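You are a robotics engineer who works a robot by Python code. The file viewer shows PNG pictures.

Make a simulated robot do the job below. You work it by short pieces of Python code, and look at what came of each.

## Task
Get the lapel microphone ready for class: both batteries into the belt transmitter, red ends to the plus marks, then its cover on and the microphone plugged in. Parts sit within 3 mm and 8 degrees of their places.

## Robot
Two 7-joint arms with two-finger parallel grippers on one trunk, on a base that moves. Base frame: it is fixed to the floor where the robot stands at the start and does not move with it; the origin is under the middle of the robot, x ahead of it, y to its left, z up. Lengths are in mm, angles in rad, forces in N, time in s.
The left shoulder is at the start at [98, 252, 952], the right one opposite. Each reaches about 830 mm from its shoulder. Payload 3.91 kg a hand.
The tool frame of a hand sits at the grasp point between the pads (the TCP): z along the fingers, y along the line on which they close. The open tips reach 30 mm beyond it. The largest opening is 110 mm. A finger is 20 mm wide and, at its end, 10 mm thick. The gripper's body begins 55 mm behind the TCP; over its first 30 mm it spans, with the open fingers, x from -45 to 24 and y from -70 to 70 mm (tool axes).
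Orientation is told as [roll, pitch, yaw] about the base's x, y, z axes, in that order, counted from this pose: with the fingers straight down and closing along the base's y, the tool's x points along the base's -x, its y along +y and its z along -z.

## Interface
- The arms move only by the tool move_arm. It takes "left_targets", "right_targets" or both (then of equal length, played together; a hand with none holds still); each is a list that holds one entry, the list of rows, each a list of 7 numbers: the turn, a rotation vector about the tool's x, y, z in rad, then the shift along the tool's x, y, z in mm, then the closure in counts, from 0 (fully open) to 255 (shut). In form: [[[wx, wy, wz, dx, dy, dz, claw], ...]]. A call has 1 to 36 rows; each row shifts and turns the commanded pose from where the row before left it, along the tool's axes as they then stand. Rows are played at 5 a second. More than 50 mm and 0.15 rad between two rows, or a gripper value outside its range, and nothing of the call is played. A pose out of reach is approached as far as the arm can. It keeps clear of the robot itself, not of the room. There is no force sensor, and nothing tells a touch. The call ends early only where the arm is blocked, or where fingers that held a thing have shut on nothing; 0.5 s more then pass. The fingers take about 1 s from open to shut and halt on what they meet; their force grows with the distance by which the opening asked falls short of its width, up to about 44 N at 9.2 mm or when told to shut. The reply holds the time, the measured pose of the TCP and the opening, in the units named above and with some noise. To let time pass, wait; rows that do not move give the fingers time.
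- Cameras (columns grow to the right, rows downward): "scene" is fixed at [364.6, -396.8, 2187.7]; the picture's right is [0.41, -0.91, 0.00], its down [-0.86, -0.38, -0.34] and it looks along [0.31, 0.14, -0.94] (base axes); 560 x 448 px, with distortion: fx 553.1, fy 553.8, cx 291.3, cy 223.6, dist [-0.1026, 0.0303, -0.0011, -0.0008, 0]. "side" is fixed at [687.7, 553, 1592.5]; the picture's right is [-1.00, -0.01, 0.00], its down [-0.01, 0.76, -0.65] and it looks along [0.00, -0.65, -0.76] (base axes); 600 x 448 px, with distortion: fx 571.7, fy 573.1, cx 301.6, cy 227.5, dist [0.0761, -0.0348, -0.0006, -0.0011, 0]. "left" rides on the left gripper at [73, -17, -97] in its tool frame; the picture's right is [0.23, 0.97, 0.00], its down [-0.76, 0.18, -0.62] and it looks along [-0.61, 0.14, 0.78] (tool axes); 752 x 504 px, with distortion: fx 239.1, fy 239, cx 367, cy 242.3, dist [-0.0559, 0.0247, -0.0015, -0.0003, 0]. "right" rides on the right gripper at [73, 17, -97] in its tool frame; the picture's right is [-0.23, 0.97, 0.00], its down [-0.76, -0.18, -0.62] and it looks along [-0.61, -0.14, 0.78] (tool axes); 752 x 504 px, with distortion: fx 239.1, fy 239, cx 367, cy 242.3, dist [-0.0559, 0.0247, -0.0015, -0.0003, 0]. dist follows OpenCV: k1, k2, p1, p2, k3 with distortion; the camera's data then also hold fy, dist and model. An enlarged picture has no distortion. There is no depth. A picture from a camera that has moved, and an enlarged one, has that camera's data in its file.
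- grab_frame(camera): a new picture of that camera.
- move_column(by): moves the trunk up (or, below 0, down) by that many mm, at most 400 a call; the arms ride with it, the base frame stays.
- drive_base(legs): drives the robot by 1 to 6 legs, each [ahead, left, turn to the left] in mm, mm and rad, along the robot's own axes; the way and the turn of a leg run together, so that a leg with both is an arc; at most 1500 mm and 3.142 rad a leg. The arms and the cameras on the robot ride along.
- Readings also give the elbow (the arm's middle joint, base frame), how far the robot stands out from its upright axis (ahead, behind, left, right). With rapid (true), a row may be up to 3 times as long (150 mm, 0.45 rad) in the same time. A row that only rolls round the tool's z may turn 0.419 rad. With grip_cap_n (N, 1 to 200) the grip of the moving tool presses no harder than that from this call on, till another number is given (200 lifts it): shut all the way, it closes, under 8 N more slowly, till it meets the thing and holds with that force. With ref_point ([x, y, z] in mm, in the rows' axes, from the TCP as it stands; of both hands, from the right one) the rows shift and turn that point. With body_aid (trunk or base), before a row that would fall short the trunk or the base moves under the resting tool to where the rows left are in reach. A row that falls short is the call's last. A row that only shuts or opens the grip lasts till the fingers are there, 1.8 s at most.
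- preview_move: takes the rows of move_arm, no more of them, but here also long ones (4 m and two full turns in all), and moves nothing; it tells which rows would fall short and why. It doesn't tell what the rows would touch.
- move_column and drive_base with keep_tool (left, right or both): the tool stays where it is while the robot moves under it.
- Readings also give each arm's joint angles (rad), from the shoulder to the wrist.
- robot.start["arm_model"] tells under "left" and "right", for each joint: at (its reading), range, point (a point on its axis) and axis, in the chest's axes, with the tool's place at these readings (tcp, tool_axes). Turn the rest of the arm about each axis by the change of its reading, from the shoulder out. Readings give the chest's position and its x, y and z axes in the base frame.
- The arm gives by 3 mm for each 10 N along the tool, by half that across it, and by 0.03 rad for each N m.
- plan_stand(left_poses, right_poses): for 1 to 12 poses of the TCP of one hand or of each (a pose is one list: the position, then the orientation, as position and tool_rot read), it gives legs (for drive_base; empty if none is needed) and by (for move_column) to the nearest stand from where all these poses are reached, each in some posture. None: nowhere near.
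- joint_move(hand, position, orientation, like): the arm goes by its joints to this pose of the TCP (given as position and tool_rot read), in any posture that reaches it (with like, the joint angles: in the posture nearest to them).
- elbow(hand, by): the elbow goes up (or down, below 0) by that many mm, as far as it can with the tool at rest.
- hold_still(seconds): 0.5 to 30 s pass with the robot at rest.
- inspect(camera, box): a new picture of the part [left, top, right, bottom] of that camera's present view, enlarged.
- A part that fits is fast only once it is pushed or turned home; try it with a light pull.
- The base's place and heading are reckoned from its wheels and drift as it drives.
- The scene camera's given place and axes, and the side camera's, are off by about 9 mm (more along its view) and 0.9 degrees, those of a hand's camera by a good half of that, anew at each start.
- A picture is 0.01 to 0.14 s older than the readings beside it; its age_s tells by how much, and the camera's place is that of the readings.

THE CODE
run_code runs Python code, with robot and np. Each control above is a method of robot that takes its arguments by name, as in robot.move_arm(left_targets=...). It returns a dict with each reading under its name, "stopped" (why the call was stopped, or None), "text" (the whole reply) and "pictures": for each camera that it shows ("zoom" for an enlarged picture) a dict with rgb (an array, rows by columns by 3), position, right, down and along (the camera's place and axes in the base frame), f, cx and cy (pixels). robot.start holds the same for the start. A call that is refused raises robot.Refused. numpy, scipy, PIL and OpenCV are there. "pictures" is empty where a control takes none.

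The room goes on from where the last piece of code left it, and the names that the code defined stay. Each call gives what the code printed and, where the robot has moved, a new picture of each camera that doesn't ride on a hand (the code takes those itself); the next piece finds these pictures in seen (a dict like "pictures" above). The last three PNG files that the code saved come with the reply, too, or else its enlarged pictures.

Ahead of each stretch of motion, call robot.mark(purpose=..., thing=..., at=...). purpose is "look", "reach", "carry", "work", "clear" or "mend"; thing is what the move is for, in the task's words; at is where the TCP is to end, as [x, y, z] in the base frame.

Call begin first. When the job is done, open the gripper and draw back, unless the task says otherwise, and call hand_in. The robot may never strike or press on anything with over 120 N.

Request:
begin()

```text
The code runs in /workdir/runs/start0.
time_s: 0.0
left_position: [405.2, 151.5, 1023.6]
left_tool_rot: [0.001, 0.0, 0.001]
left_opening: 110.1
left_joint angles: [2.613, 0.611, -1.157, 1.927, 2.126, -2.011, 1.51]
left_elbow: [363.3, 419.9, 1065.3]
right_position: [383.3, -200.6, 1076.3]
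right_tool_rot: [0.001, 0.001, 0.0]
right_opening: 110.1
right_joint angles: [2.899, 0.749, -1.344, 1.873, -0.845, 2.011, -1.791]
right_elbow: [301.4, -459.0, 1117.9]
trunk travel left (down, up): [-211.0, 303.0]
robot x, y, heading: [5.7, 1.4, 0.001]
stands out: [458.0, 324.0, 493.0, 528.0]
chest position: [83.7, -0.3, 964.8]
chest axes: [[0.7843, 0.0, -0.6204], [0.0, 1.0, 0.0], [0.6204, 0.0, 0.7843]]
at 0 s; pictures: scene, side
```

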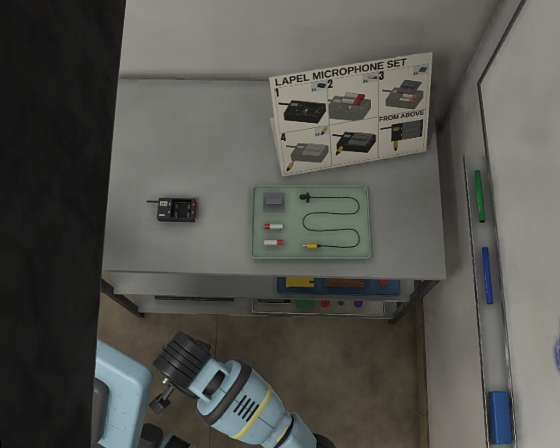

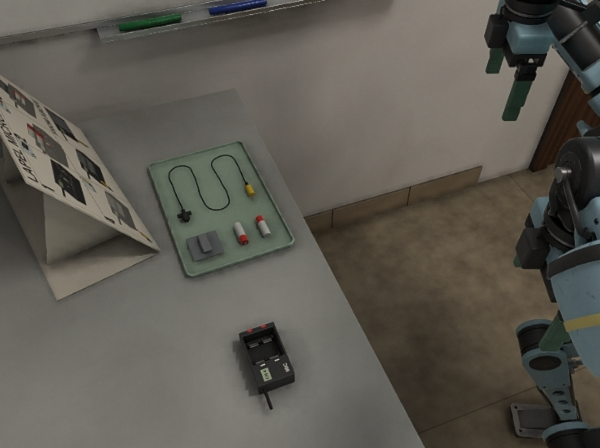

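```python
from PIL import Image
import json
def sv(p,name):
    Image.fromarray(p['rgb']).save(name)
r=robot.inspect(camera='scene',box=[260,40,445,185]); sv(r['pictures']['zoom'],'a.png'); print(r['text']); print({k:v for k,v in r['pictures']['zoom'].items() if k!='rgb'}, r['pictures']['zoom']['rgb'].shape)
r=robot.inspect(camera='scene',box=[135,180,215,240]); sv(r['pictures']['zoom'],'b.png')
r=robot.inspect(camera='side',box=[215,310,325,420]); sv(r['pictures']['zoom'],'c.png')
print(robot.start.keys())
print(robot.start['arm_model'])
```

```text
2.97 times; it has an f, cx and cy of its own
{'position': array([ 364.6, -396.8, 2187.7]), 'right': array([ 0.4063, -0.9137,  0.    ]), 'down': array([-0.8589, -0.3819, -0.3412]), 'along': array([ 0.3117,  0.1386, -0.94  ]), 'f': 1645.3, 'cx': 93.8, 'cy': 557.7, 'age_s': 0.115} (445, 560, 3)
dict_keys(['stopped', 'text', 'time_s', 'left_position', 'left_tool_rot', 'left_opening', 'left_joint angles', 'left_elbow', 'right_position', 'right_tool_rot', 'right_opening', 'right_joint angles', 'right_elbow', 'trunk travel left (down, up)', 'robot x, y, heading', 'stands out', 'chest position', 'chest axes', 'pictures', 'arm_model'])
{'left': {'at': [2.61206, 0.61087, -1.15698, 1.92754, 2.12564, -2.0101, 1.50988], 'range': [[-1.15192, 2.96706], [-0.40143, 2.56563], [-2.56563, 2.56563], [0.03491, 2.51327], [-2.86234, 2.86234], [-2.00713, 2.00713], [-3.00197, 3.00197]], 'point': [[20.0, 182.0, 0.0], [20.0, 252.0, 0.0], [61.3, 309.3, 70.6], [155.2, 420.4, 255.0], [144.3, 339.9, 317.9], [98.1, 151.2, 394.8], [132.2, 151.2, 351.7]], 'axis': [[0.0, -1.0, 0.0], [-0.8631, 0.0, 0.5051], [-0.4138, -0.5735, -0.707], [0.9067, -0.3293, -0.2635], [0.2211, 0.9031, -0.3681], [-0.7829, -0.0607, -0.6192], [-0.6203, 0.0006, 0.7843]], 'slides': [False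, False, False, False, False, False, False], 'tcp': [216.0, 151.1, 245.8], 'tool_axes': [[-0.7843, 0.0003, -0.6203], [0.0006, 1.0, -0.0003], [0.6203, -0.0006, -0.7843]]}, 'right': {'at': [2.89864, 0.74927, -1.34303, 1.87204, -0.84387, 2.00992, -1.79053], 'range': [[-1.15192, 2.96706], [-0.40143, 2.56563], [-2.56563, 2.56563], [0.03491, 2.51327], [-2.86234, 2.86234], [-2.00713, 2.00713], [-3.00197, 3.00197]], 'point': [[20.0, -182.0, 0.0], [20.0, -252.0, 0.0], [37.6, -320.0, 71.0], [76.8, -457.3, 257.5], [70.6, -383.6, 328.9], [47.8, -199.1, 424.1], [81.9, -199.1, 381.0]], 'axis': [[0.0, -1.0, 0.0], [0.9706, 0.0, -0.2405], [0.1761, -0.6811, 0.7107], [-0.9826, -0.1653, 0.0851], [-0.1091, 0.8833, 0.456], [-0.7654, 0.218, -0.6055], [0.6204, 0.0002, -0.7843]], 'slides': [False, False, False, False, False, False, False], 'tcp': [165.7, -199.0, 275.1], 'tool_axes': [[-0.7843, 0.0, -0.6204], [-0.0001, 1.0, 0.0001], [0.6204, 0.0002, -0.7843]]}}
at 0 s; pictures: a.png, b.png, c.png
```

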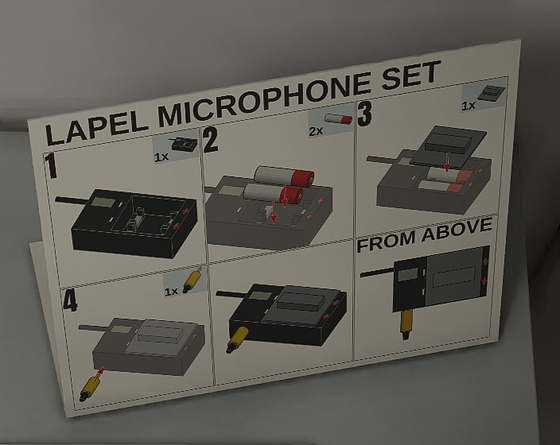

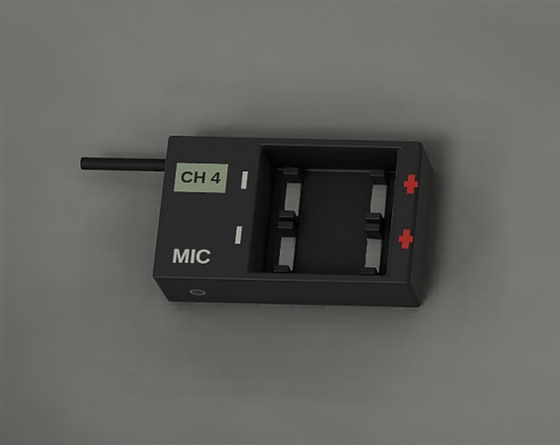

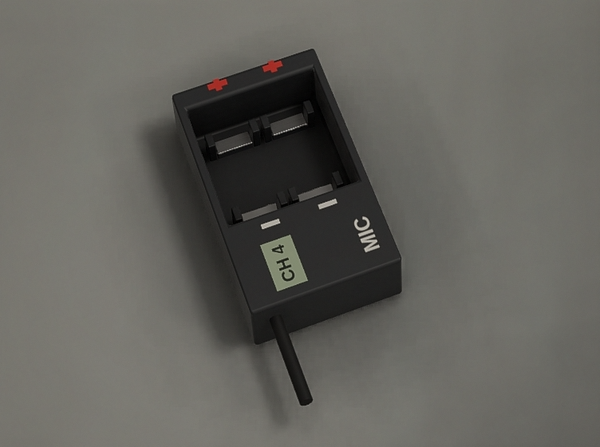

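```python
Z={}
def zoom(cam,box,name):
    r=robot.inspect(camera=cam,box=box); p=r['pictures']['zoom']; Z[name]=p; sv(p,name+'.png'); return p
zoom('scene',[250,180,340,260],'sc_tray')
zoom('side',[170,170,290,270],'sd_tray')
zoom('scene',[325,60,435,160],'sc_card2')
```

```text
at 0 s; pictures: sc_tray.png, sd_tray.png, sc_card2.png
```

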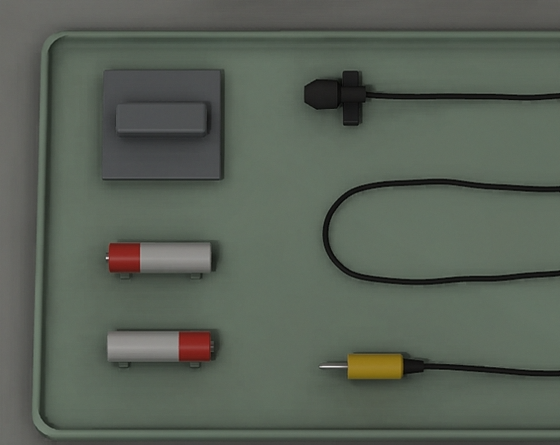

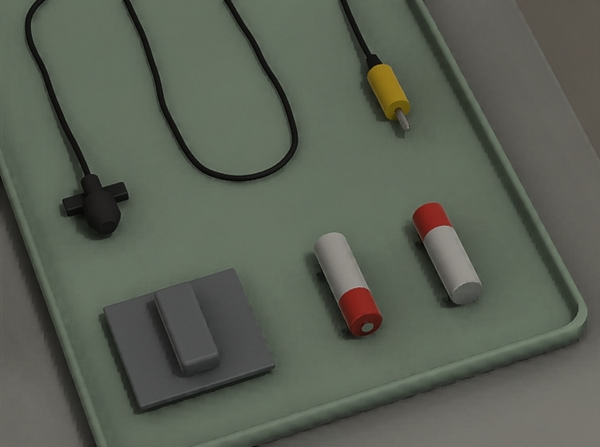

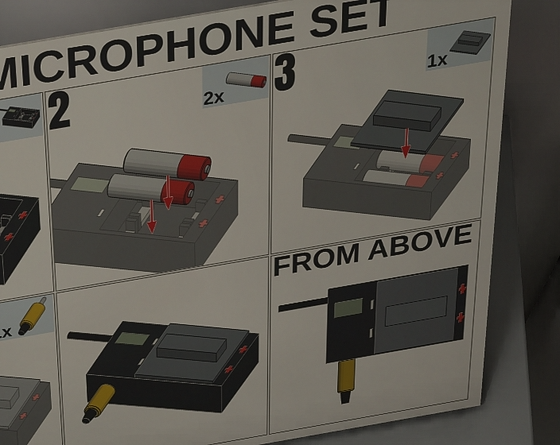

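```python
zoom('scene',[270,70,380,175],'sc_card1')
zoom('scene',[135,180,215,240],'sc_tx')
zoom('side',[215,310,325,420],'sd_tx')
for k in ['sc_tx','sd_tx','sc_tray','sd_tray']:
    print(k,{a:b for a,b in Z[k].items() if a!='rgb'})
```

```text
sc_tx {'position': array([ 364.6, -396.8, 2187.7]), 'right': array([ 0.4063, -0.9137,  0.    ]), 'down': array([-0.8589, -0.3819, -0.3412]), 'along': array([ 0.3117,  0.1386, -0.94  ]), 'f': 3819.2, 'cx': 1087.8, 'cy': 316.7, 'age_s': 0.115}
sd_tx {'position': array([ 687.7,  553. , 1592.5]), 'right': array([-1.    , -0.0074,  0.    ]), 'down': array([-0.0056,  0.7568, -0.6537]), 'along': array([ 0.0048, -0.6537, -0.7568]), 'f': 2351.2, 'cx': 429.2, 'cy': -337.4, 'age_s': 0.111}
sc_tray {'position': array([ 364.6, -396.8, 2187.7]), 'right': array([ 0.4063, -0.9137,  0.    ]), 'down': array([-0.8589, -0.3819, -0.3412]), 'along': array([ 0.3117,  0.1386, -0.94  ]), 'f': 3080.6, 'cx': 259.2, 'cy': 242.6, 'age_s': 0.115}
sd_tray {'position': array([ 687.7,  553. , 1592.5]), 'right': array([-1.    , -0.0074,  0.    ]), 'down': array([-0.0056,  0.7568, -0.6537]), 'along': array([ 0.0048, -0.6537, -0.7568]), 'f': 2562.5, 'cx': 619.4, 'cy': 256.7, 'age_s': 0.111}
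at 0 s; pictures: sc_card1.png, sc_tx.png, sd_tx.png
```

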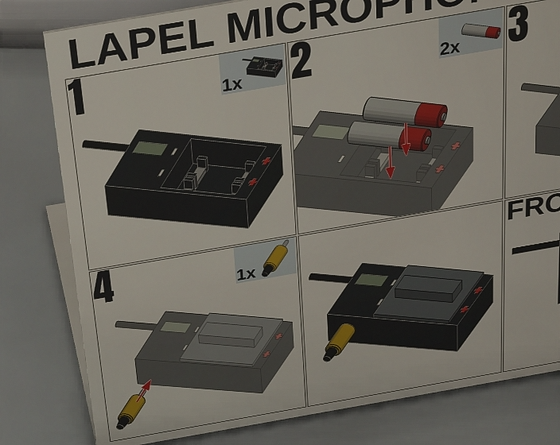

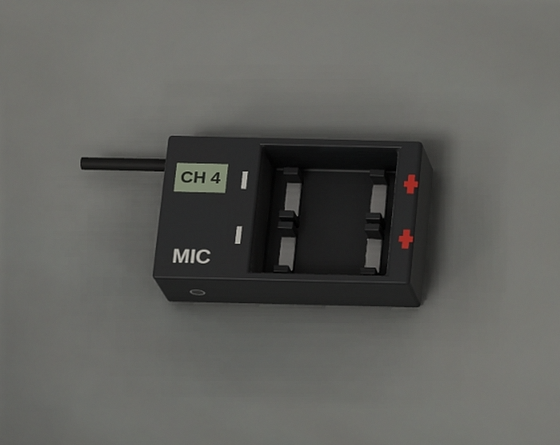

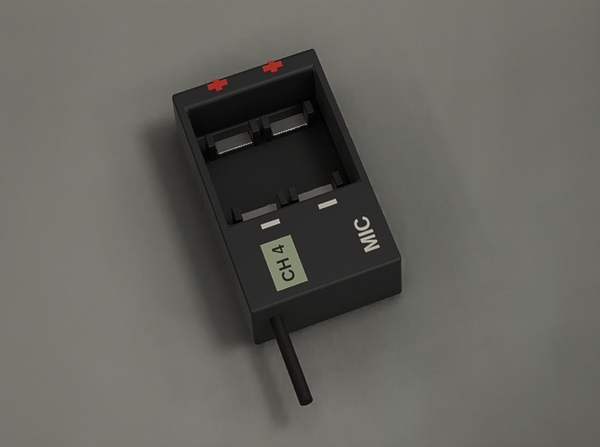

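```python
import cv2
from scipy.spatial.transform import Rotation as Rot
np.set_printoptions(precision=2,suppress=True,linewidth=160)
def ray(p,u,v):
    if 'dist' in p and p['dist'] is not None:
        K=np.array([[p['f'],0,p['cx']],[0,p.get('fy',p['f']),p['cy']],[0,0,1.]])
        x,y=cv2.undistortPointsIter(np.array([[[u,v]]],float),K,np.array(p['dist'],float),None,None,(3,100,1e-9))[0,0]
    else:
        x=(u-p['cx'])/p['f']; y=(v-p['cy'])/p['f']
    d=np.array(p['along'])+x*np.array(p['right'])+y*np.array(p['down'])
    return np.array(p['position'],float),d/np.linalg.norm(d)
def tri(*rays):
    A=np.zeros((3,3));b=np.zeros(3)
    for o,d in rays:
        M=np.eye(3)-np.outer(d,d);A+=M;b+=M@o
    X=np.linalg.solve(A,b)
    return X,[float(np.linalg.norm(np.cross(X-o,d))) for o,d in rays]
def onz(p,u,v,z):
    o,d=ray(p,u,v); return o+d*(z-o[2])/d[2]
def proj(p,X):
    X=np.atleast_2d(X)-np.array(p['position'])
    c=np.stack([X@np.array(p['right']),X@np.array(p['down']),X@np.array(p['along'])],1)
    if 'dist' in p and p['dist'] is not None:
        K=np.array([[p['f'],0,p['cx']],[0,p.get('fy',p['f']),p['cy']],[0,0,1.]])
        return cv2.projectPoints(c,np.zeros(3),np.zeros(3),K,np.array(p['dist'],float))[0][:,0]
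    return np.stack([p['cx']+p['f']*c[:,0]/c[:,2],p['cy']+p['f']*c[:,1]/c[:,2]],1)
pairs={'plusFar':('tx',(411,184),(217,85)),'plusNear':('tx',(405.5,238.5),(273,66.5)),
'minFar':('tx',(244,180),(270.5,224)),'minNear':('tx',(238,235),(327.5,204)),
'cornerFarAnt':('tx',(169,136),(251,310)),'cornerNearAnt':('tx',(153,278),(400,258)),'cornerNearPlus':('tx',(411,284),(314,48)),'cornerFarPlus':('tx',(421,141),(172,96)),
'antTip':('tx',(81,163),(307,402)),
'botNearAnt':('tx',(168,302),(402,292)),
'b1nub':('tray',(106,258),(368,327)),
'covFL':('tray',(104,70),(139,407)),'covFR':('tray',(220,70),(104,307)),'covNR':('tray',(221,178),(234,268)),'covNL':('tray',(103,178),(274,366)),
'plugtip':('tray',(320,367),(407,129)),
}
for k,(n,a,b) in pairs.items():
    print(k,*tri(ray(Z['sc_'+n],*a),ray(Z['sd_'+n],*b)))
S=robot.start['pictures']
print({k:v for k,v in S['scene'].items() if k!='rgb'})
print('tray NL',tri(ray(S['scene'],251,259),ray(S['side'],296,244)))
print('tray FL',tri(ray(S['scene'],253,186),ray(S['side'],187,278)))
print('tray NR',tri(ray(S['scene'],372,259),ray(S['side'],241,140)))
print('tray FR',tri(ray(S['scene'],369,186),ray(S['side'],147,166)))
print('table NR',tri(ray(S['scene'],446,278),ray(S['side'],235,89)))
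```

```text
plusFar [772.99  76.75 786.51] [1.4402417779758951, 1.4402417779756687]
plusNear [751.55  68.11 786.32] [1.3682156242221146, 1.3682156242217918]
minFar [748.08 137.21 787.88] [2.2224559008318265, 2.2224559008321885]
minNear [726.88 128.48 787.19] [2.3949169662437115, 2.394916966243887]
cornerFarAnt [752.73 172.6  789.52] [2.793973967560887, 2.7939739675609907]
cornerNearAnt [698.38 150.33 786.58] [3.238470830608372, 3.238470830608282]
cornerNearPlus [735.96  58.08 783.98] [1.2645042041096968, 1.2645042041099765]
cornerFarPlus [790.6   81.67 786.49] [1.0808005723144398, 1.080800572313937]
antTip [731.24 203.   779.44] [3.027119449387077, 3.0271194493871185]
botNearAnt [698.06 150.62 759.31] [3.0427064305640763, 3.0427064305639426]
b1nub [ 797.78 -121.76  765.84] [0.44509492246102467, 0.44509492246098953]
covFL [887.72 -78.79 766.43] [0.5974793583534411, 0.5974793583532485]
covFR [ 910.3  -131.82  766.31] [1.608428295730259, 1.6084282957304803]
covNR [ 858.48 -155.64  764.04] [1.5453514813645115, 1.5453514813646483]
covNL [ 835.56 -102.29  764.07] [0.7440178540694398, 0.7440178540698119]
plugtip [ 789.58 -239.51  762.1 ] [1.0308146866614112, 1.0308146866615535]
{'position': array([ 364.6, -396.8, 2187.7]), 'right': array([ 0.41, -0.91,  0.  ]), 'down': array([-0.86, -0.38, -0.34]), 'along': array([ 0.31,  0.14, -0.94]), 'f': 553.1, 'cx': 291.3, 'cy': 223.6, 'fy': 553.8, 'dist': array([-0.1 ,  0.03, -0.  , -0.  ,  0.  ]), 'model': 'radial', 'age_s': 0.115}
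tray NL (array([ 702.89, -127.86,  756.54]), [0.37471407474508467, 0.3747140747452452])
tray FL (array([895.32, -43.01, 764.14]), [0.1350021242617397, 0.13500212426176475])
tray NR (array([ 832.07, -425.62,  756.23]), [2.787811183086121, 2.7878111830859065])
tray FR (array([1026.32, -340.59,  756.4 ]), [4.995536646459025, 4.995536646458685])
table NR (array([ 864.84, -629.17,  745.12]), [4.910798377563301, 4.910798377563339])
at 0 s; pictures: none, as the robot has not moved
```

```python
zoom('side',[400,200,600,448],'sd_robot')
r=robot.grab_frame(camera='right'); R0=r['pictures']['right']; sv(R0,'r0.png')
r=robot.grab_frame(camera='left'); L0=r['pictures']['left']; sv(L0,'l0.png')
print({k:v for k,v in R0.items() if k!='rgb'})
print('green',tri(ray(S['scene'],480,196),ray(S['side'],150,22)))
print('blue',tri(ray(S['scene'],488,275),ray(S['side'],238,7)))
for uv in [(103,272),(446,278),(119,78)]: print(onz(S['scene'],*uv,755))
for uv in [(424,447),(235,89)]: print(onz(S['side'],*uv,755))
for uv in [(142,316),(388,320),(415,330),(432,447)]: print('floor',onz(S['scene'],*uv,0))
print('card',tri(ray(S['scene'],282,176),ray(S['side'],159,250)))
print(r['text'])
```

```text
{'position': array([ 310.7, -182.7, 1175.2]), 'right': array([ 0.23,  0.97, -0.  ]), 'down': array([ 0.76, -0.18,  0.62]), 'along': array([ 0.61, -0.14, -0.78]), 'f': 239.1, 'cx': 367.0, 'cy': 242.3, 'fy': 239.0, 'dist': array([-0.06,  0.02, -0.  , -0.  ,  0.  ]), 'model': 'radial', 'age_s': 0.021}
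green (array([1032.77, -611.54,  929.44]), [6.361304047663824, 6.361304047664278])
blue (array([ 848.23, -691.19,  923.07]), [6.757423730503602, 6.7574237305038025])
[505.78 222.74 755.  ]
[ 866.55 -628.39  755.  ]
[1060.6   496.86  755.  ]
[513.36 245.43 755.  ]
[ 857.91 -612.51  755.  ]
floor [487.54 312.17   0.  ]
floor [ 873.64 -592.11    0.  ]
floor [ 879.38 -705.38    0.  ]
floor [ 490.9  -918.32    0.  ]
card (array([ 955.43, -105.04,  765.46]), [0.60677161943226, 0.6067716194318286])
taken
at 0 s; pictures: sd_robot.png, r0.png, l0.png
```

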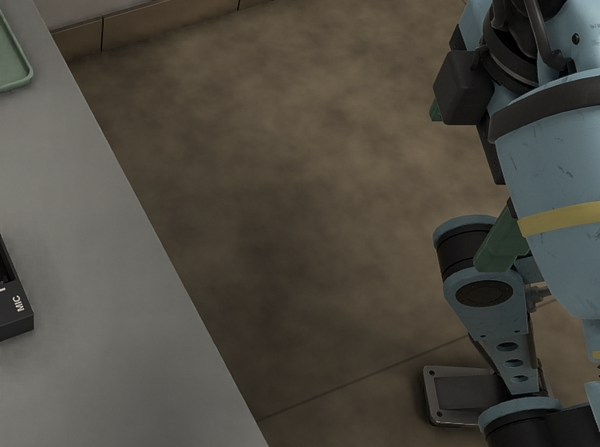

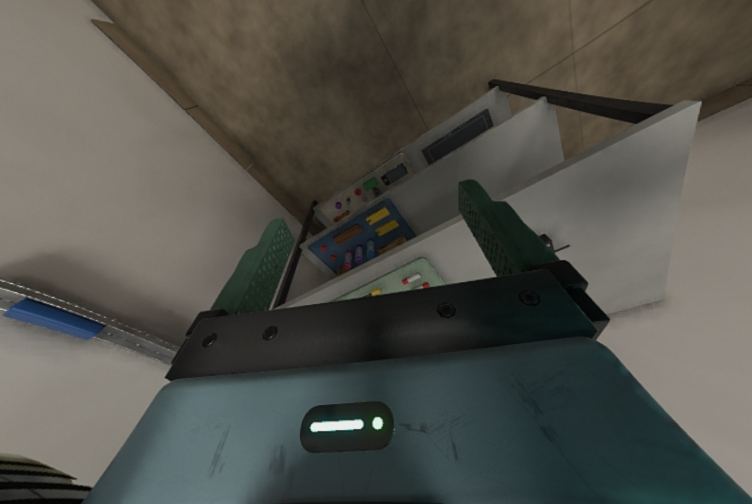

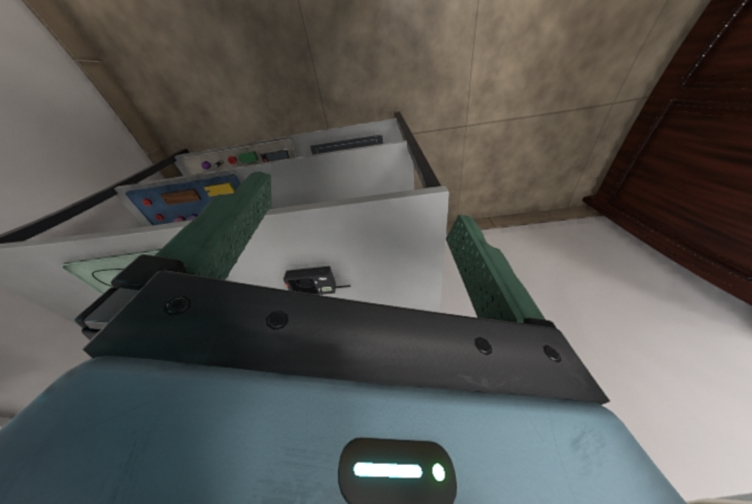

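```python
from scipy.optimize import least_squares
for uv in [(433,240),(425,395),(480,425)]:
    o,d=ray(Z['sd_robot'],*uv)
    print([o+d*(y-o[1])/d[1] for y in (-170,-110,-50,50,110)])
AM=robot.start['arm_model']
R00=np.diag([-1.,1,-1])
def rpy2R(rpy): return Rot.from_euler('xyz',rpy).as_matrix()@R00
def R2rpy(R): return Rot.from_matrix(R@R00.T).as_euler('xyz')
def fk(h,q):
    m=AM[h]; R=np.eye(3); p=np.zeros(3); pts=[]
    for i in range(7):
        a=np.array(m['axis'][i]); a/=np.linalg.norm(a); c=np.array(m['point'][i])
        pts.append(R@c+p)
        Ri=Rot.from_rotvec(a*(q[i]-m['at'][i])).as_matrix()
        p=p+R@(c-Ri@c); R=R@Ri
    return R@np.array(m['tcp'])+p, R@np.array(m['tool_axes']).T, pts
cp=np.array(robot.start['chest position']); cR=np.array(robot.start['chest axes']).T
for h in AM:
    p,R,pts=fk(h,AM[h]['at']); print(cp+cR@p, (cR@R).round(2).tolist(), cp+cR@pts[3])
TY=np.radians(23.3); nn=np.array([np.cos(TY),np.sin(TY),0]); tt=np.array([-np.sin(TY),np.cos(TY),0]); zz=np.array([0,0,1.])
def NT(n,t,z): return n*nn+t*tt+z*zz
def toNT(p): return np.array([p@nn,p@tt,p[2]])
def ik(h,P,R,q0,cp,cR,elb=None):
    rg=np.array(AM[h]['range'])
    def f(q):
        p,Rr,pts=fk(h,q)
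        e=list(cp+cR@p-P)+list(200*Rot.from_matrix((cR@Rr).T@R).as_rotvec())+list(0.3*(q-q0)[:4])
        if elb is not None: e.append(0.02*((cp+cR@pts[3])[2]-elb))
        return np.array(e)
    s=least_squares(f,np.clip(q0,rg[:,0]+1e-3,rg[:,1]-1e-3),bounds=(rg[:,0],rg[:,1]))
    return s.x,np.linalg.norm(s.fun[:6]),cp+cR@fk(h,s.x)[2][3]
d=np.radians
def yawR(deg): return rpy2R([0,0,TY+d(deg)])
def pose(n,t,z,y): return list(NT(n,t,z))+[0,0,float((TY+d(y)+np.pi)%(2*np.pi)-np.pi)]
r=robot.plan_stand(right_poses=[pose(685,-456,790,-90),pose(641,-457,790,90),pose(729,-207,800,90),pose(753,-455,790,90),pose(628,-562,785,90),pose(680,-160,790,0)],left_poses=[pose(770,-160,790,0)])
print(r['text'])
```

```text
[array([ 175.85, -170.  ,  370.88]), array([ 218.32, -110.  ,  472.26]), array([260.8 , -50.  , 573.64]), array([331.6 ,  50.  , 742.61]), array([374.08, 110.  , 843.98])]
[array([  46.15, -170.  , -140.72]), array([  99.39, -110.  ,    3.11]), array([152.63, -50.  , 146.95]), array([241.37,  50.  , 386.67]), array([294.61, 110.  , 530.51])]
[array([ -88.94, -170.  , -272.41]), array([ -24.49, -110.  , -117.65]), array([ 39.96, -50.  ,  37.12]), array([147.38,  50.  , 295.06]), array([211.83, 110.  , 449.82])]
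[ 405.6   150.8  1023.57] [[-1.0, 0.0, -0.0], [0.0, 1.0, -0.0], [0.0, -0.0, -1.0]] [ 363.63  420.1  1068.51]
[ 384.33 -199.3  1077.76] [[-1.0, -0.0, -0.0], [0.0, 1.0, 0.0], [-0.0, 0.0, -1.0]] [ 303.69 -457.6  1119.11]
legs: [[225.0, 75.0, 0.0]]
by: 0.0
at 0 s; pictures: scene, side
```

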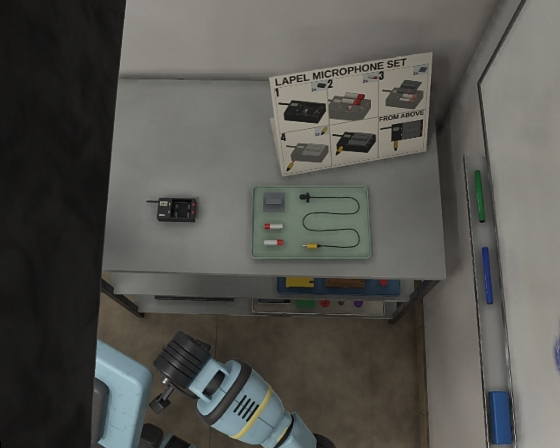

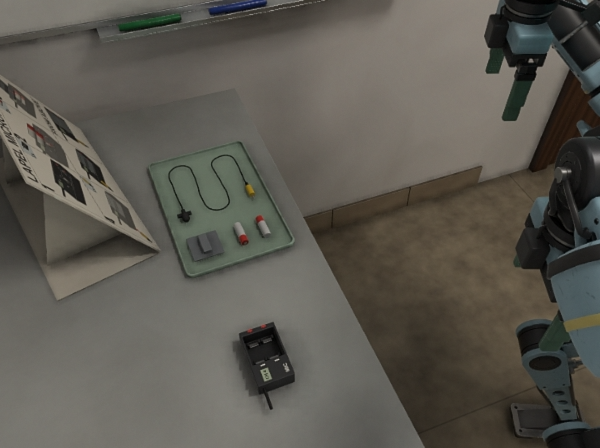

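```python
zoom('side',[460,0,580,130],'sd_hand')
zoom('right',[420,160,600,300],'r_f1')
zoom('right',[170,200,330,330],'r_f2')
```

```text
at 0 s; pictures: sd_hand.png, r_f1.png, r_f2.png
```

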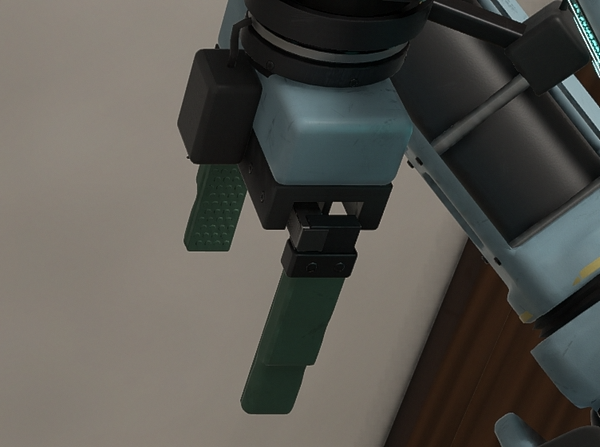

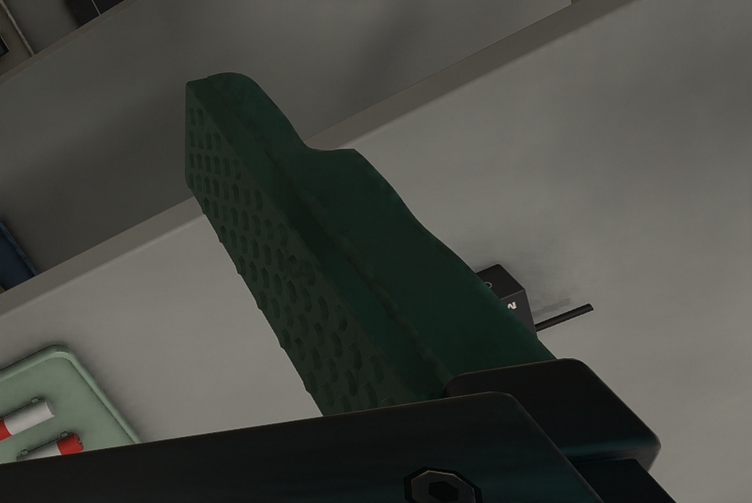

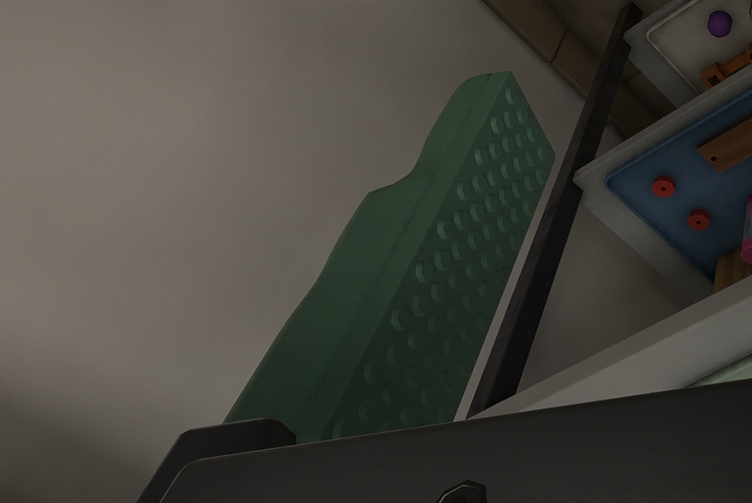

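```python
st=robot.start
Pr=np.array(st['right_position']); Rr=rpy2R(st['right_tool_rot'])
def tool2b(x,P,R): return P+np.atleast_2d(x)@R.T
print(proj(Z['r_f1'],tool2b([[10,55,30],[-10,55,30],[10,65,30]],Pr,Rr)))
print(proj(Z['r_f2'],tool2b([[10,-55,30],[-10,-55,30],[10,-65,30]],Pr,Rr)))
for nm,pts in (('r_f1',[(187,82),(228,72),(250,80),(304,146),(354,150),(420,222),(556,358),(410,402)]),('r_f2',[(510,71),(470,78),(413,172),(369,192),(225,422),(330,438)])):
    for uv in pts:
        o,dd=ray(Z[nm],*uv); o=Rr.T@(o-Pr); dd=Rr.T@dd
        print(nm,uv,o+dd*(10-o[0])/dd[0])
for i in range(3):
    r=robot.grab_frame(camera='right'); print({k:v for k,v in r.items() if k!='pictures'}, r['pictures']['right']['position'], r['pictures']['right']['along'].tolist())
def stand(n,t,hd=0):
    Rz=Rot.from_euler('z',TY+d(hd)).as_matrix()
    return NT(n,t,0)+Rz@(cp-np.array([5.7,1.4,0])), Rz@cR
def tiltR(yaw,tilt): # tilt about tool y
    return yawR(yaw)@Rot.from_euler('y',d(tilt)).as_matrix()
print(toNT(tiltR(-90,45)[:,2]))
c1,c2=stand(240,-280)
q=np.array(AM['right']['at'])
for nm,P,R in [('b2 hi',NT(641,-457,880),yawR(-90)),('b2',NT(641,-457,790),yawR(-90)),('tx hi',NT(729,-207,850),yawR(-90)),('tx',NT(740,-207,795),yawR(-90)),('mid',NT(700,-330,860),yawR(-180)),('b1',NT(685,-456,790),yawR(-270)),('mid',NT(700,-330,860),yawR(-180)),('cov',NT(753,-455,795),yawR(-90)),('plug',NT(628,-580,780),tiltR(-90,40)),('jack',NT(670,-160,790),tiltR(-180,40))]:
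    q,e,el=ik('right',P,R,q,c1,c2); print(nm,q,round(e,1),toNT(el))
q=np.array(AM['left']['at'])
for nm,P,R in [('stop',NT(770,-160,790),yawR(0)),('stop',NT(770,-160,790),yawR(-90))]:
    q,e,el=ik('left',P,R,q,c1,c2); print(nm,q,round(e,1),toNT(el))
```

```text
[[177.78  48.69]
 [177.37 156.12]
 [242.55  34.97]]
[[484.55  41.46]
 [535.58 135.26]
 [429.65  53.09]]
r_f1 (187, 82) [10.   53.05 18.45]
r_f1 (228, 72) [10.   59.13 18.93]
r_f1 (250, 80) [10.   60.99 15.18]
r_f1 (304, 146) [10.   60.76 -4.47]
r_f1 (354, 150) [10.   65.48 -7.44]
r_f1 (420, 222) [ 10.    65.36 -23.34]
r_f1 (556, 358) [ 10.    66.   -45.05]
r_f1 (410, 402) [ 10.    52.76 -47.52]
r_f2 (510, 71) [ 10.  -46.9  18.2]
r_f2 (470, 78) [ 10.   -53.77  18.59]
r_f2 (413, 172) [ 10.   -54.45  -4.34]
r_f2 (369, 192) [ 10.   -59.87  -7.09]
r_f2 (225, 422) [ 10.   -60.28 -43.38]
r_f2 (330, 438) [ 10.   -46.24 -47.44]
{'stopped': None, 'text': 'taken', 'taken': ''} [ 310.7 -182.7 1175.2] [0.6082, -0.1412, -0.7811]
{'stopped': None, 'text': 'taken', 'taken': ''} [ 310.7 -182.7 1175.2] [0.6082, -0.1412, -0.7811]
{'stopped': None, 'text': 'taken', 'taken': ''} [ 310.7 -182.7 1175.2] [0.6082, -0.1412, -0.7811]
[-0.    0.71 -0.71]
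b2 hi [ 2.62  0.82 -1.59  2.22 -1.2   1.62 -0.16] 0.0 [ 565.96 -755.34 1045.16]
b2 [ 2.47  0.82 -1.73  2.3  -1.44  1.48 -0.12] 0.0 [ 576.1  -757.73 1004.64]
tx hi [ 2.52  0.01 -1.64  1.44 -1.29  1.54 -0.15] 0.0 [ 654.7  -506.56 1041.27]
tx [ 2.43  0.   -1.71  1.43 -1.36  1.46 -0.16] 0.0 [ 661.2  -504.19 1011.93]
mid [ 2.55  0.39 -1.62  1.86 -1.28  1.55  1.46] 0.0 [ 638.45 -632.35 1047.63]
b1 [ 2.46  0.78 -1.74  2.14 -1.44  1.48  2.91] 0.0 [ 585.51 -747.13 1004.48]
mid [ 2.56  0.39 -1.64  1.86 -1.27  1.54  1.46] 0.0 [ 637.69 -632.2  1050.16]
cov [ 2.46  0.69 -1.75  1.87 -1.42  1.49 -0.41] 0.0 [ 603.08 -723.96 1006.33]
plug [ 2.39  1.56 -1.81  2.22 -1.02  1.1  -1.08] 0.0 [ 367.65 -866.15  950.28]
jack [ 2.31 -0.17 -1.67  1.86 -2.16  1.76  2.01] 0.0 [ 655.63 -446.63  973.65]
stop [ 2.22  0.54 -1.46  1.75  1.57 -1.67  1.21] 0.0 [634.54 115.71 949.81]
stop [ 2.22  0.54 -1.46  1.75  1.57 -1.67 -0.36] 0.0 [634.55 115.7  949.81]
at 0 s; pictures: none, as the robot has not moved
```

```python
goal=NT(205,-170,0); dv=goal[:2]-np.array([5.7,1.4]); th=TY-0.001
v=Rot.from_euler('z',-th/2).as_matrix()[:2,:2]@dv/np.sinc(th/2/np.pi)
print(goal,v)
robot.mark(purpose='reach',thing='battery',at=[float(x) for x in NT(583,-372,1076)])
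r=robot.drive_base(legs=[[float(v[0]),float(v[1]),float(th)]]); last=r
print(r['text'])
A=robot.grab_frame(camera='right')['pictures']['right']; sv(A,'r1.png')
LA=robot.grab_frame(camera='left')['pictures']['left']; sv(LA,'l1.png')
```

```text
[255.52 -75.05   0.  ] [ 230.88 -126.07]
time_s: 2.2
left_position: [554.1, 224.1, 1022.3]
left_tool_rot: [0.001, 0.0, 0.407]
left_opening: 110.1
left_joint angles: [2.613, 0.611, -1.157, 1.927, 2.126, -2.011, 1.51]
left_elbow: [407.8, 454.5, 1069.1]
right_position: [673.5, -107.0, 1077.7]
right_tool_rot: [0.0, -0.001, 0.408]
right_opening: 110.1
right_joint angles: [2.899, 0.749, -1.344, 1.873, -0.845, 2.011, -1.791]
right_elbow: [701.6, -372.4, 1117.7]
trunk travel left (down, up): [-211.0, 303.0]
robot x, y, heading: [239.8, -78.1, 0.41]
stands out: [459.0, 323.0, 493.0, 528.0]
chest position: [317.6, -42.3, 964.5]
chest axes: [[0.7199, 0.3105, -0.6207], [-0.396, 0.9183, 0.0001], [0.57, 0.2457, 0.7841]]
at 2 s; pictures: scene, side, r1.png, l1.png
```

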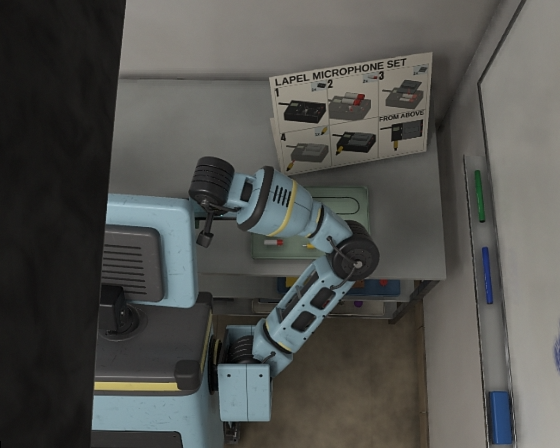

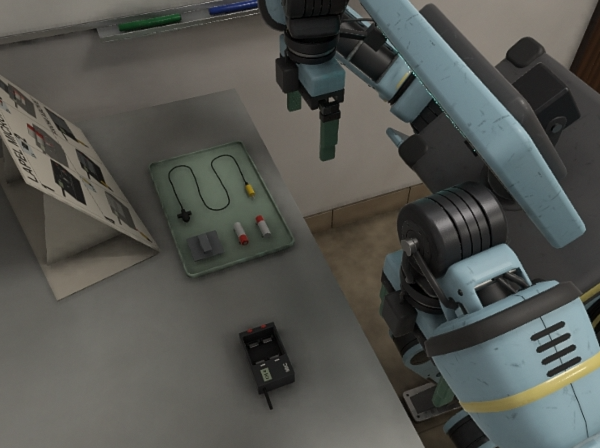

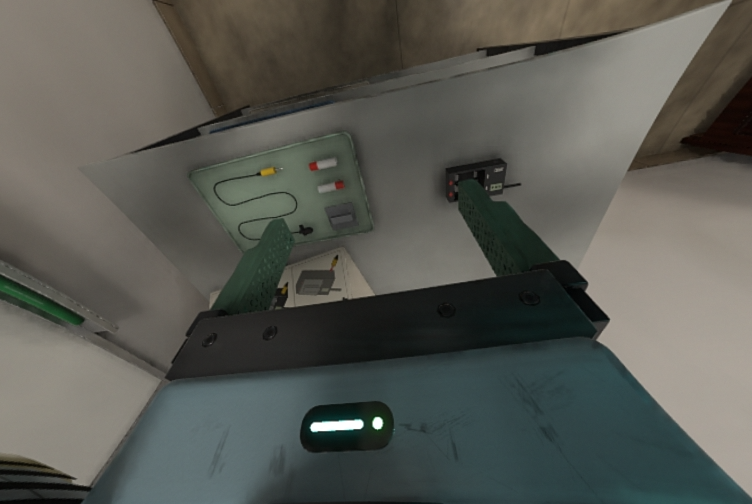

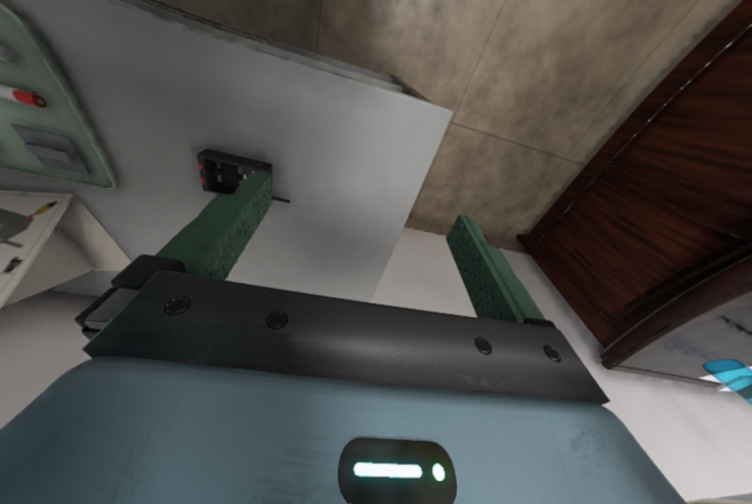

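```python
np.set_printoptions(precision=4)
def camT(p): return np.array(p['position'],float), np.stack([p['right'],p['down'],p['along']],1)
for p,rr,h in ((R0,st,'right'),(A,last,'right'),(L0,st,'left'),(LA,last,'left')):
    P=np.array(rr[h+'_position']); R=rpy2R(rr[h+'_tool_rot']); c,C=camT(p)
    print(h,R.T@(c-P),(R.T@C).T.ravel(), c)
np.set_printoptions(precision=2)
zoom('right',[250,145,375,235],'A_tray')
zoom('right',[425,140,550,224],'A_tx')
zoom('left',[180,130,305,214],'LA_tx')
```

```text
right [ 72.6989  17.9988 -98.8094] [-0.226   0.9741  0.0008 -0.7603 -0.1759 -0.6253 -0.609  -0.142   0.7803] [ 310.7 -182.7 1175.2]
right [ 72.5165  17.0067 -95.9726] [-0.2273  0.9739  0.0007 -0.7625 -0.1774 -0.6221 -0.6058 -0.1419  0.7829] [ 600.1 -120.2 1173.6]
left [ 73.5167 -16.5299 -96.6166] [ 0.2275  0.9737  0.0027 -0.7629  0.18   -0.621  -0.6051  0.1392  0.7837] [ 331.7  134.8 1120.2]
left [ 73.7118 -16.8028 -98.5169] [ 0.2256  0.9743  0.0007 -0.7614  0.1766 -0.6237 -0.6077  0.1402  0.7816] [ 493.1  179.4 1120.8]
at 2 s; pictures: A_tray.png, A_tx.png, LA_tx.png
```

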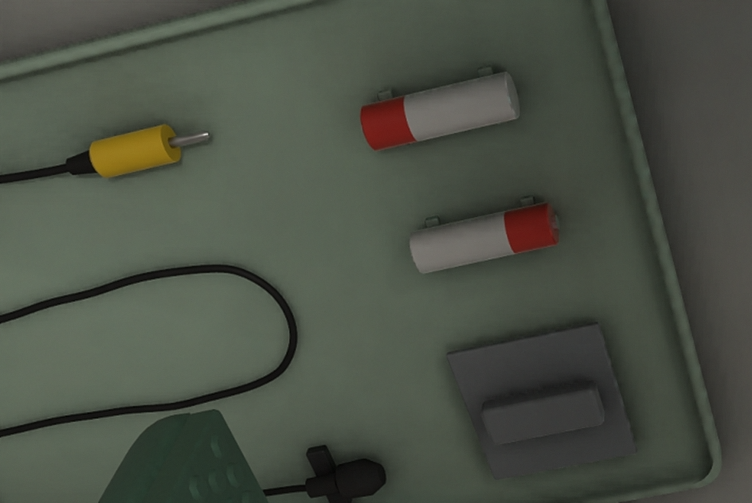

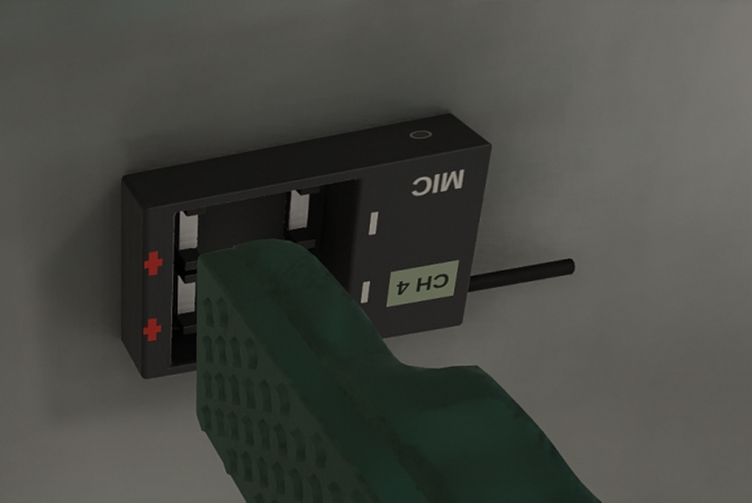

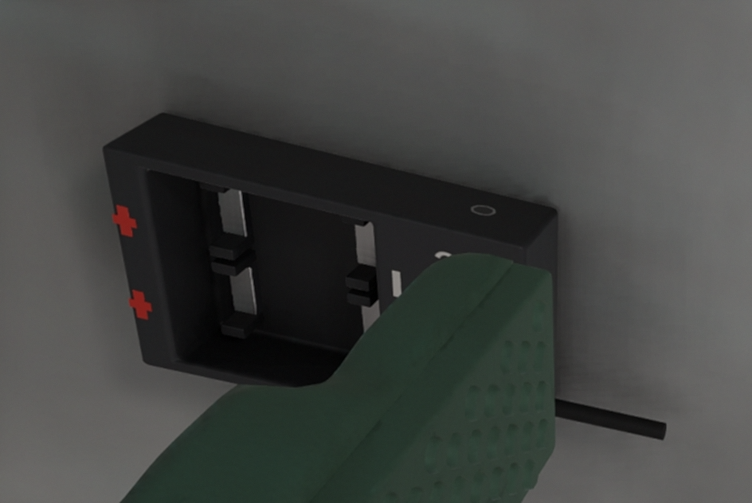

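```python
def nomcam(h):
    c=np.array([73.,17 if h=='right' else -17,-97]); al=np.array([0,0,-3.])-c; al/=np.linalg.norm(al)
    rt=np.cross(al,[0,0,1.]); rt/=np.linalg.norm(rt); dn=np.cross(al,rt)
    return c,np.stack([rt,dn,al],1)
print(nomcam('right')[1].T,nomcam('left')[1].T)
def ortho(M):
    U,_,V=np.linalg.svd(M); return U@V
def tcp_of(p,h='right'):
    c,C=camT(p); cn,Cn=nomcam(h); R=ortho(C@Cn.T); return c-R@cn,R
def tcp(h='right'):
    return tcp_of(robot.grab_frame(camera=h)['pictures'][h],h)
for h in ('right','left'):
    P,R=tcp(h); print(h,P,toNT(P),np.degrees(R2rpy(R)))
    p,Rf,_=fk(h,last[h+'_joint angles']); print(np.array(last['chest position'])+np.array(last['chest axes']).T@p)
print(toNT(onz(Z['A_tray'],439,111,765)),toNT(onz(Z['A_tray'],483,238,765)),toNT(onz(Z['A_tray'],135,151,763)))
for a,b in (((153,264),(124,221)),((152,330),(140,305)),((421,134),(483,210)),((124,177),(163,113)),((448,113),(558,210))):
    X,e=tri(ray(Z['A_tx'],*a),ray(Z['LA_tx'],*b)); print(toNT(X),e)
CMD={h:list(tcp(h))+[0] for h in ('right','left')}
def claw(op): return float(np.clip(255*(1-op/110.),0,255))
def rows_from(h,poses):
    P0,R0_,_=CMD[h]; rows=[]
    for P,R,c in poses:
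        rows.append([float(x) for x in list(Rot.from_matrix(R0_.T@R).as_rotvec())+list(R0_.T@(P-P0))]+[float(c)]); P0,R0_=P,R
    return rows
def line(h,P,R=None,c=None,step=35,astep=0.13,n=None,start=None,ease=True):
    P0,R0_,c0=start or CMD[h]
    R=R0_ if R is None else R; c=c0 if c is None else c
    w=Rot.from_matrix(R0_.T@R).as_rotvec()
    if n is None: n=max(1,int(np.ceil(max(np.linalg.norm(P-P0)/step,np.linalg.norm(w)/astep))))
    return [(P0+(P-P0)*s,R0_@Rot.from_rotvec(w*s).as_matrix(),c0+(c-c0)*s) for s in np.arange(1,n+1)/n]
LOG=[]
def play(right=None,left=None,preview=False,**kw):
    global last
    a={}
    if right: a['right_targets']=[rows_from('right',right)]
    if left: a['left_targets']=[rows_from('left',left)]
    if preview:
        r=robot.preview_move(**a); print(r['text']); return r
    r=robot.move_arm(**a,**kw); last=r
    for h,ps in (('right',right),('left',left)):
        if ps:
            CMD[h]=list(ps[-1]); P,R=tcp(h)
            print(h,'cmd',toNT(CMD[h][0]),'is',toNT(P),'rot err deg',np.degrees(toNT(Rot.from_matrix(R@CMD[h][1].T).as_rotvec())),'open',r[h+'_opening'],'q',r[h+'_joint angles'])
            LOG.append((h,CMD[h],P,R,r[h+'_opening']))
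    print('t',r['time_s'],'stopped',r['stopped'])
    return r
ps=line('right',NT(615,-425,945),yawR(-52),claw(60))
play(ps,preview=True)
```

```text
[[-0.23  0.97  0.  ]
 [-0.76 -0.18 -0.62]
 [-0.61 -0.14  0.78]] [[ 0.23  0.97 -0.  ]
 [-0.76  0.18 -0.62]
 [-0.61  0.14  0.78]]
right [ 673.81 -106.93 1076.55] [ 576.56 -364.73 1076.55] [-0.02  0.04 23.35]
[ 672.6  -106.16 1077.05]
left [ 553.49  223.89 1023.84] [ 596.91  -13.3  1023.84] [ 0.03 -0.03 23.24]
[ 553.26  224.1  1023.54]
[ 633.75 -456.36  765.  ] [ 678.01 -456.55  765.  ] [ 624.63 -556.93  763.  ]
[ 709.35 -243.83  779.02] [3.0586537834403438, 3.0586537834403225]
[ 732.22 -244.4   778.99] [2.7753718824381175, 2.7753718824382183]
[ 693.65 -161.34  762.7 ] [3.1482896458234015, 3.1482896458235614]
[ 691.54 -245.07  751.76] [3.6217193196780832, 3.6217193196780615]
[ 696.11 -146.91  747.23] [3.071551624508202, 3.07155162450842]
every row is in reach
at 2 s; pictures: scene, side
```

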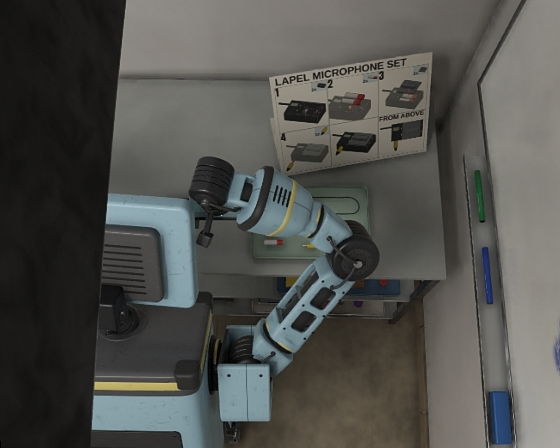

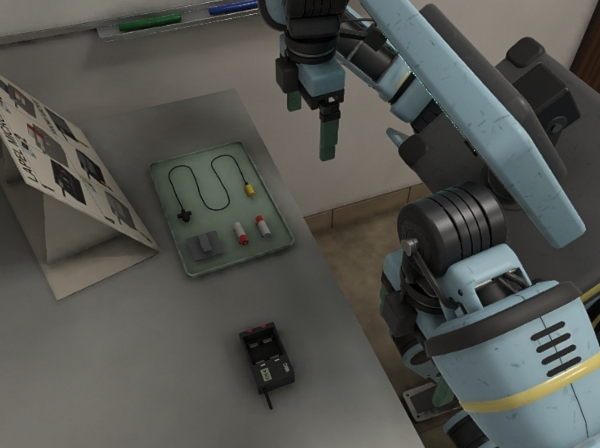

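```python
def mark(purpose,thing,P): robot.mark(purpose=purpose,thing=thing,at=[float(x) for x in P])
mark('reach','first battery',NT(634,-456,790))
play(line('right',NT(618,-430,910),yawR(-62),claw(60)))
def grab(cam,name):
    p=robot.grab_frame(camera=cam)['pictures'][cam]; Z[name]=p; sv(p,name+'.png'); return p
def zat(cam,X,name,w=126):
    p=robot.grab_frame(camera=cam)['pictures'][cam]; H,W=p['rgb'].shape[:2]
    u,v=proj(p,X)[0]; h=w*H/W
    l=int(np.clip(u-w/2,0,W-w)); t=int(np.clip(v-h/2,0,H-h))
    return zoom(cam,[l,t,int(l+w),int(round(t+h))],name)
grab('right','B')
zat('right',NT(680,-480,760),'B_tray',190)
zat('right',CMD['right'][0]-10*zz,'B_f',200)
```

```text
right cmd [ 618. -430.  910.] is [ 618.4  -429.72  910.83] rot err deg [-0.03  0.32 -0.12] open 60.0 q [2.704, 1.04, -1.613, 2.143, -1.173, 1.745, -0.927]
t 4.5 stopped None
at 4 s; pictures: scene, side, B.png, B_tray.png, B_f.png
```

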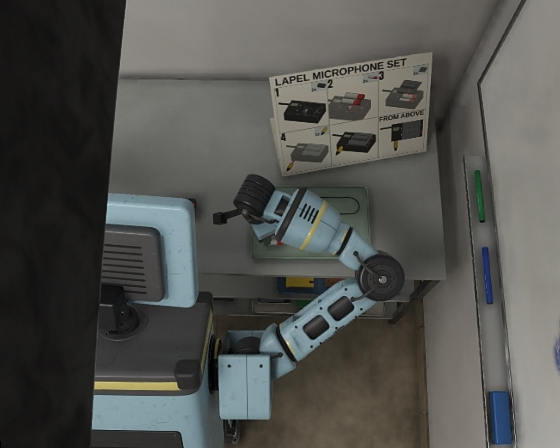

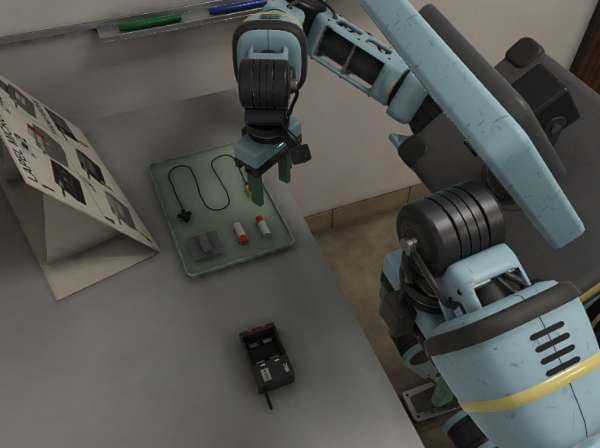

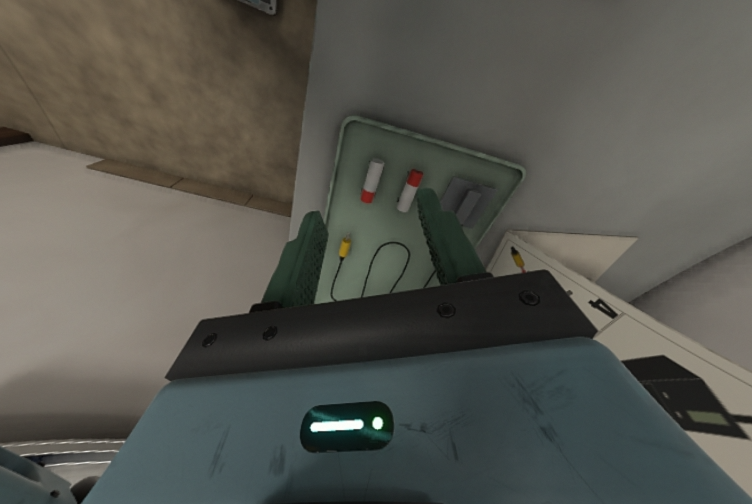

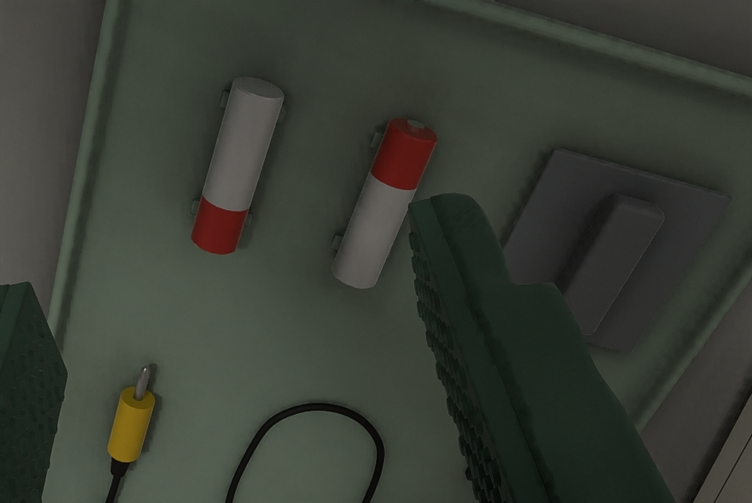

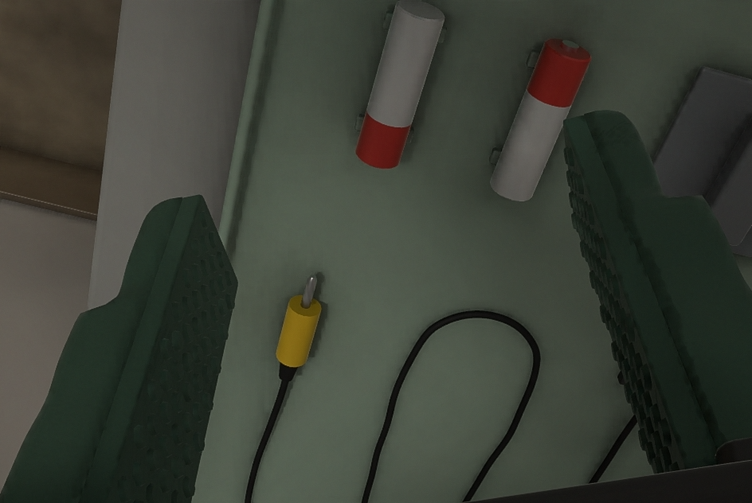

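```python
zat('right',NT(660,-456,762),'B_bat',126)
play(line('right',NT(635,-456,825),yawR(-90),claw(32)))
grab('right','C')
zat('right',NT(645,-470,765),'C_f',170)
zat('right',NT(715,-456,762),'C_cov',200)
```

```text
right cmd [ 635. -456.  825.] is [ 635.06 -455.58  825.94] rot err deg [-0.01  0.08  0.02] open 31.9 q [2.576, 1.124, -1.749, 2.176, -1.381, 1.595, -0.531]
t 5.7 stopped None
at 6 s; pictures: scene, side, C.png, C_f.png, C_cov.png
```

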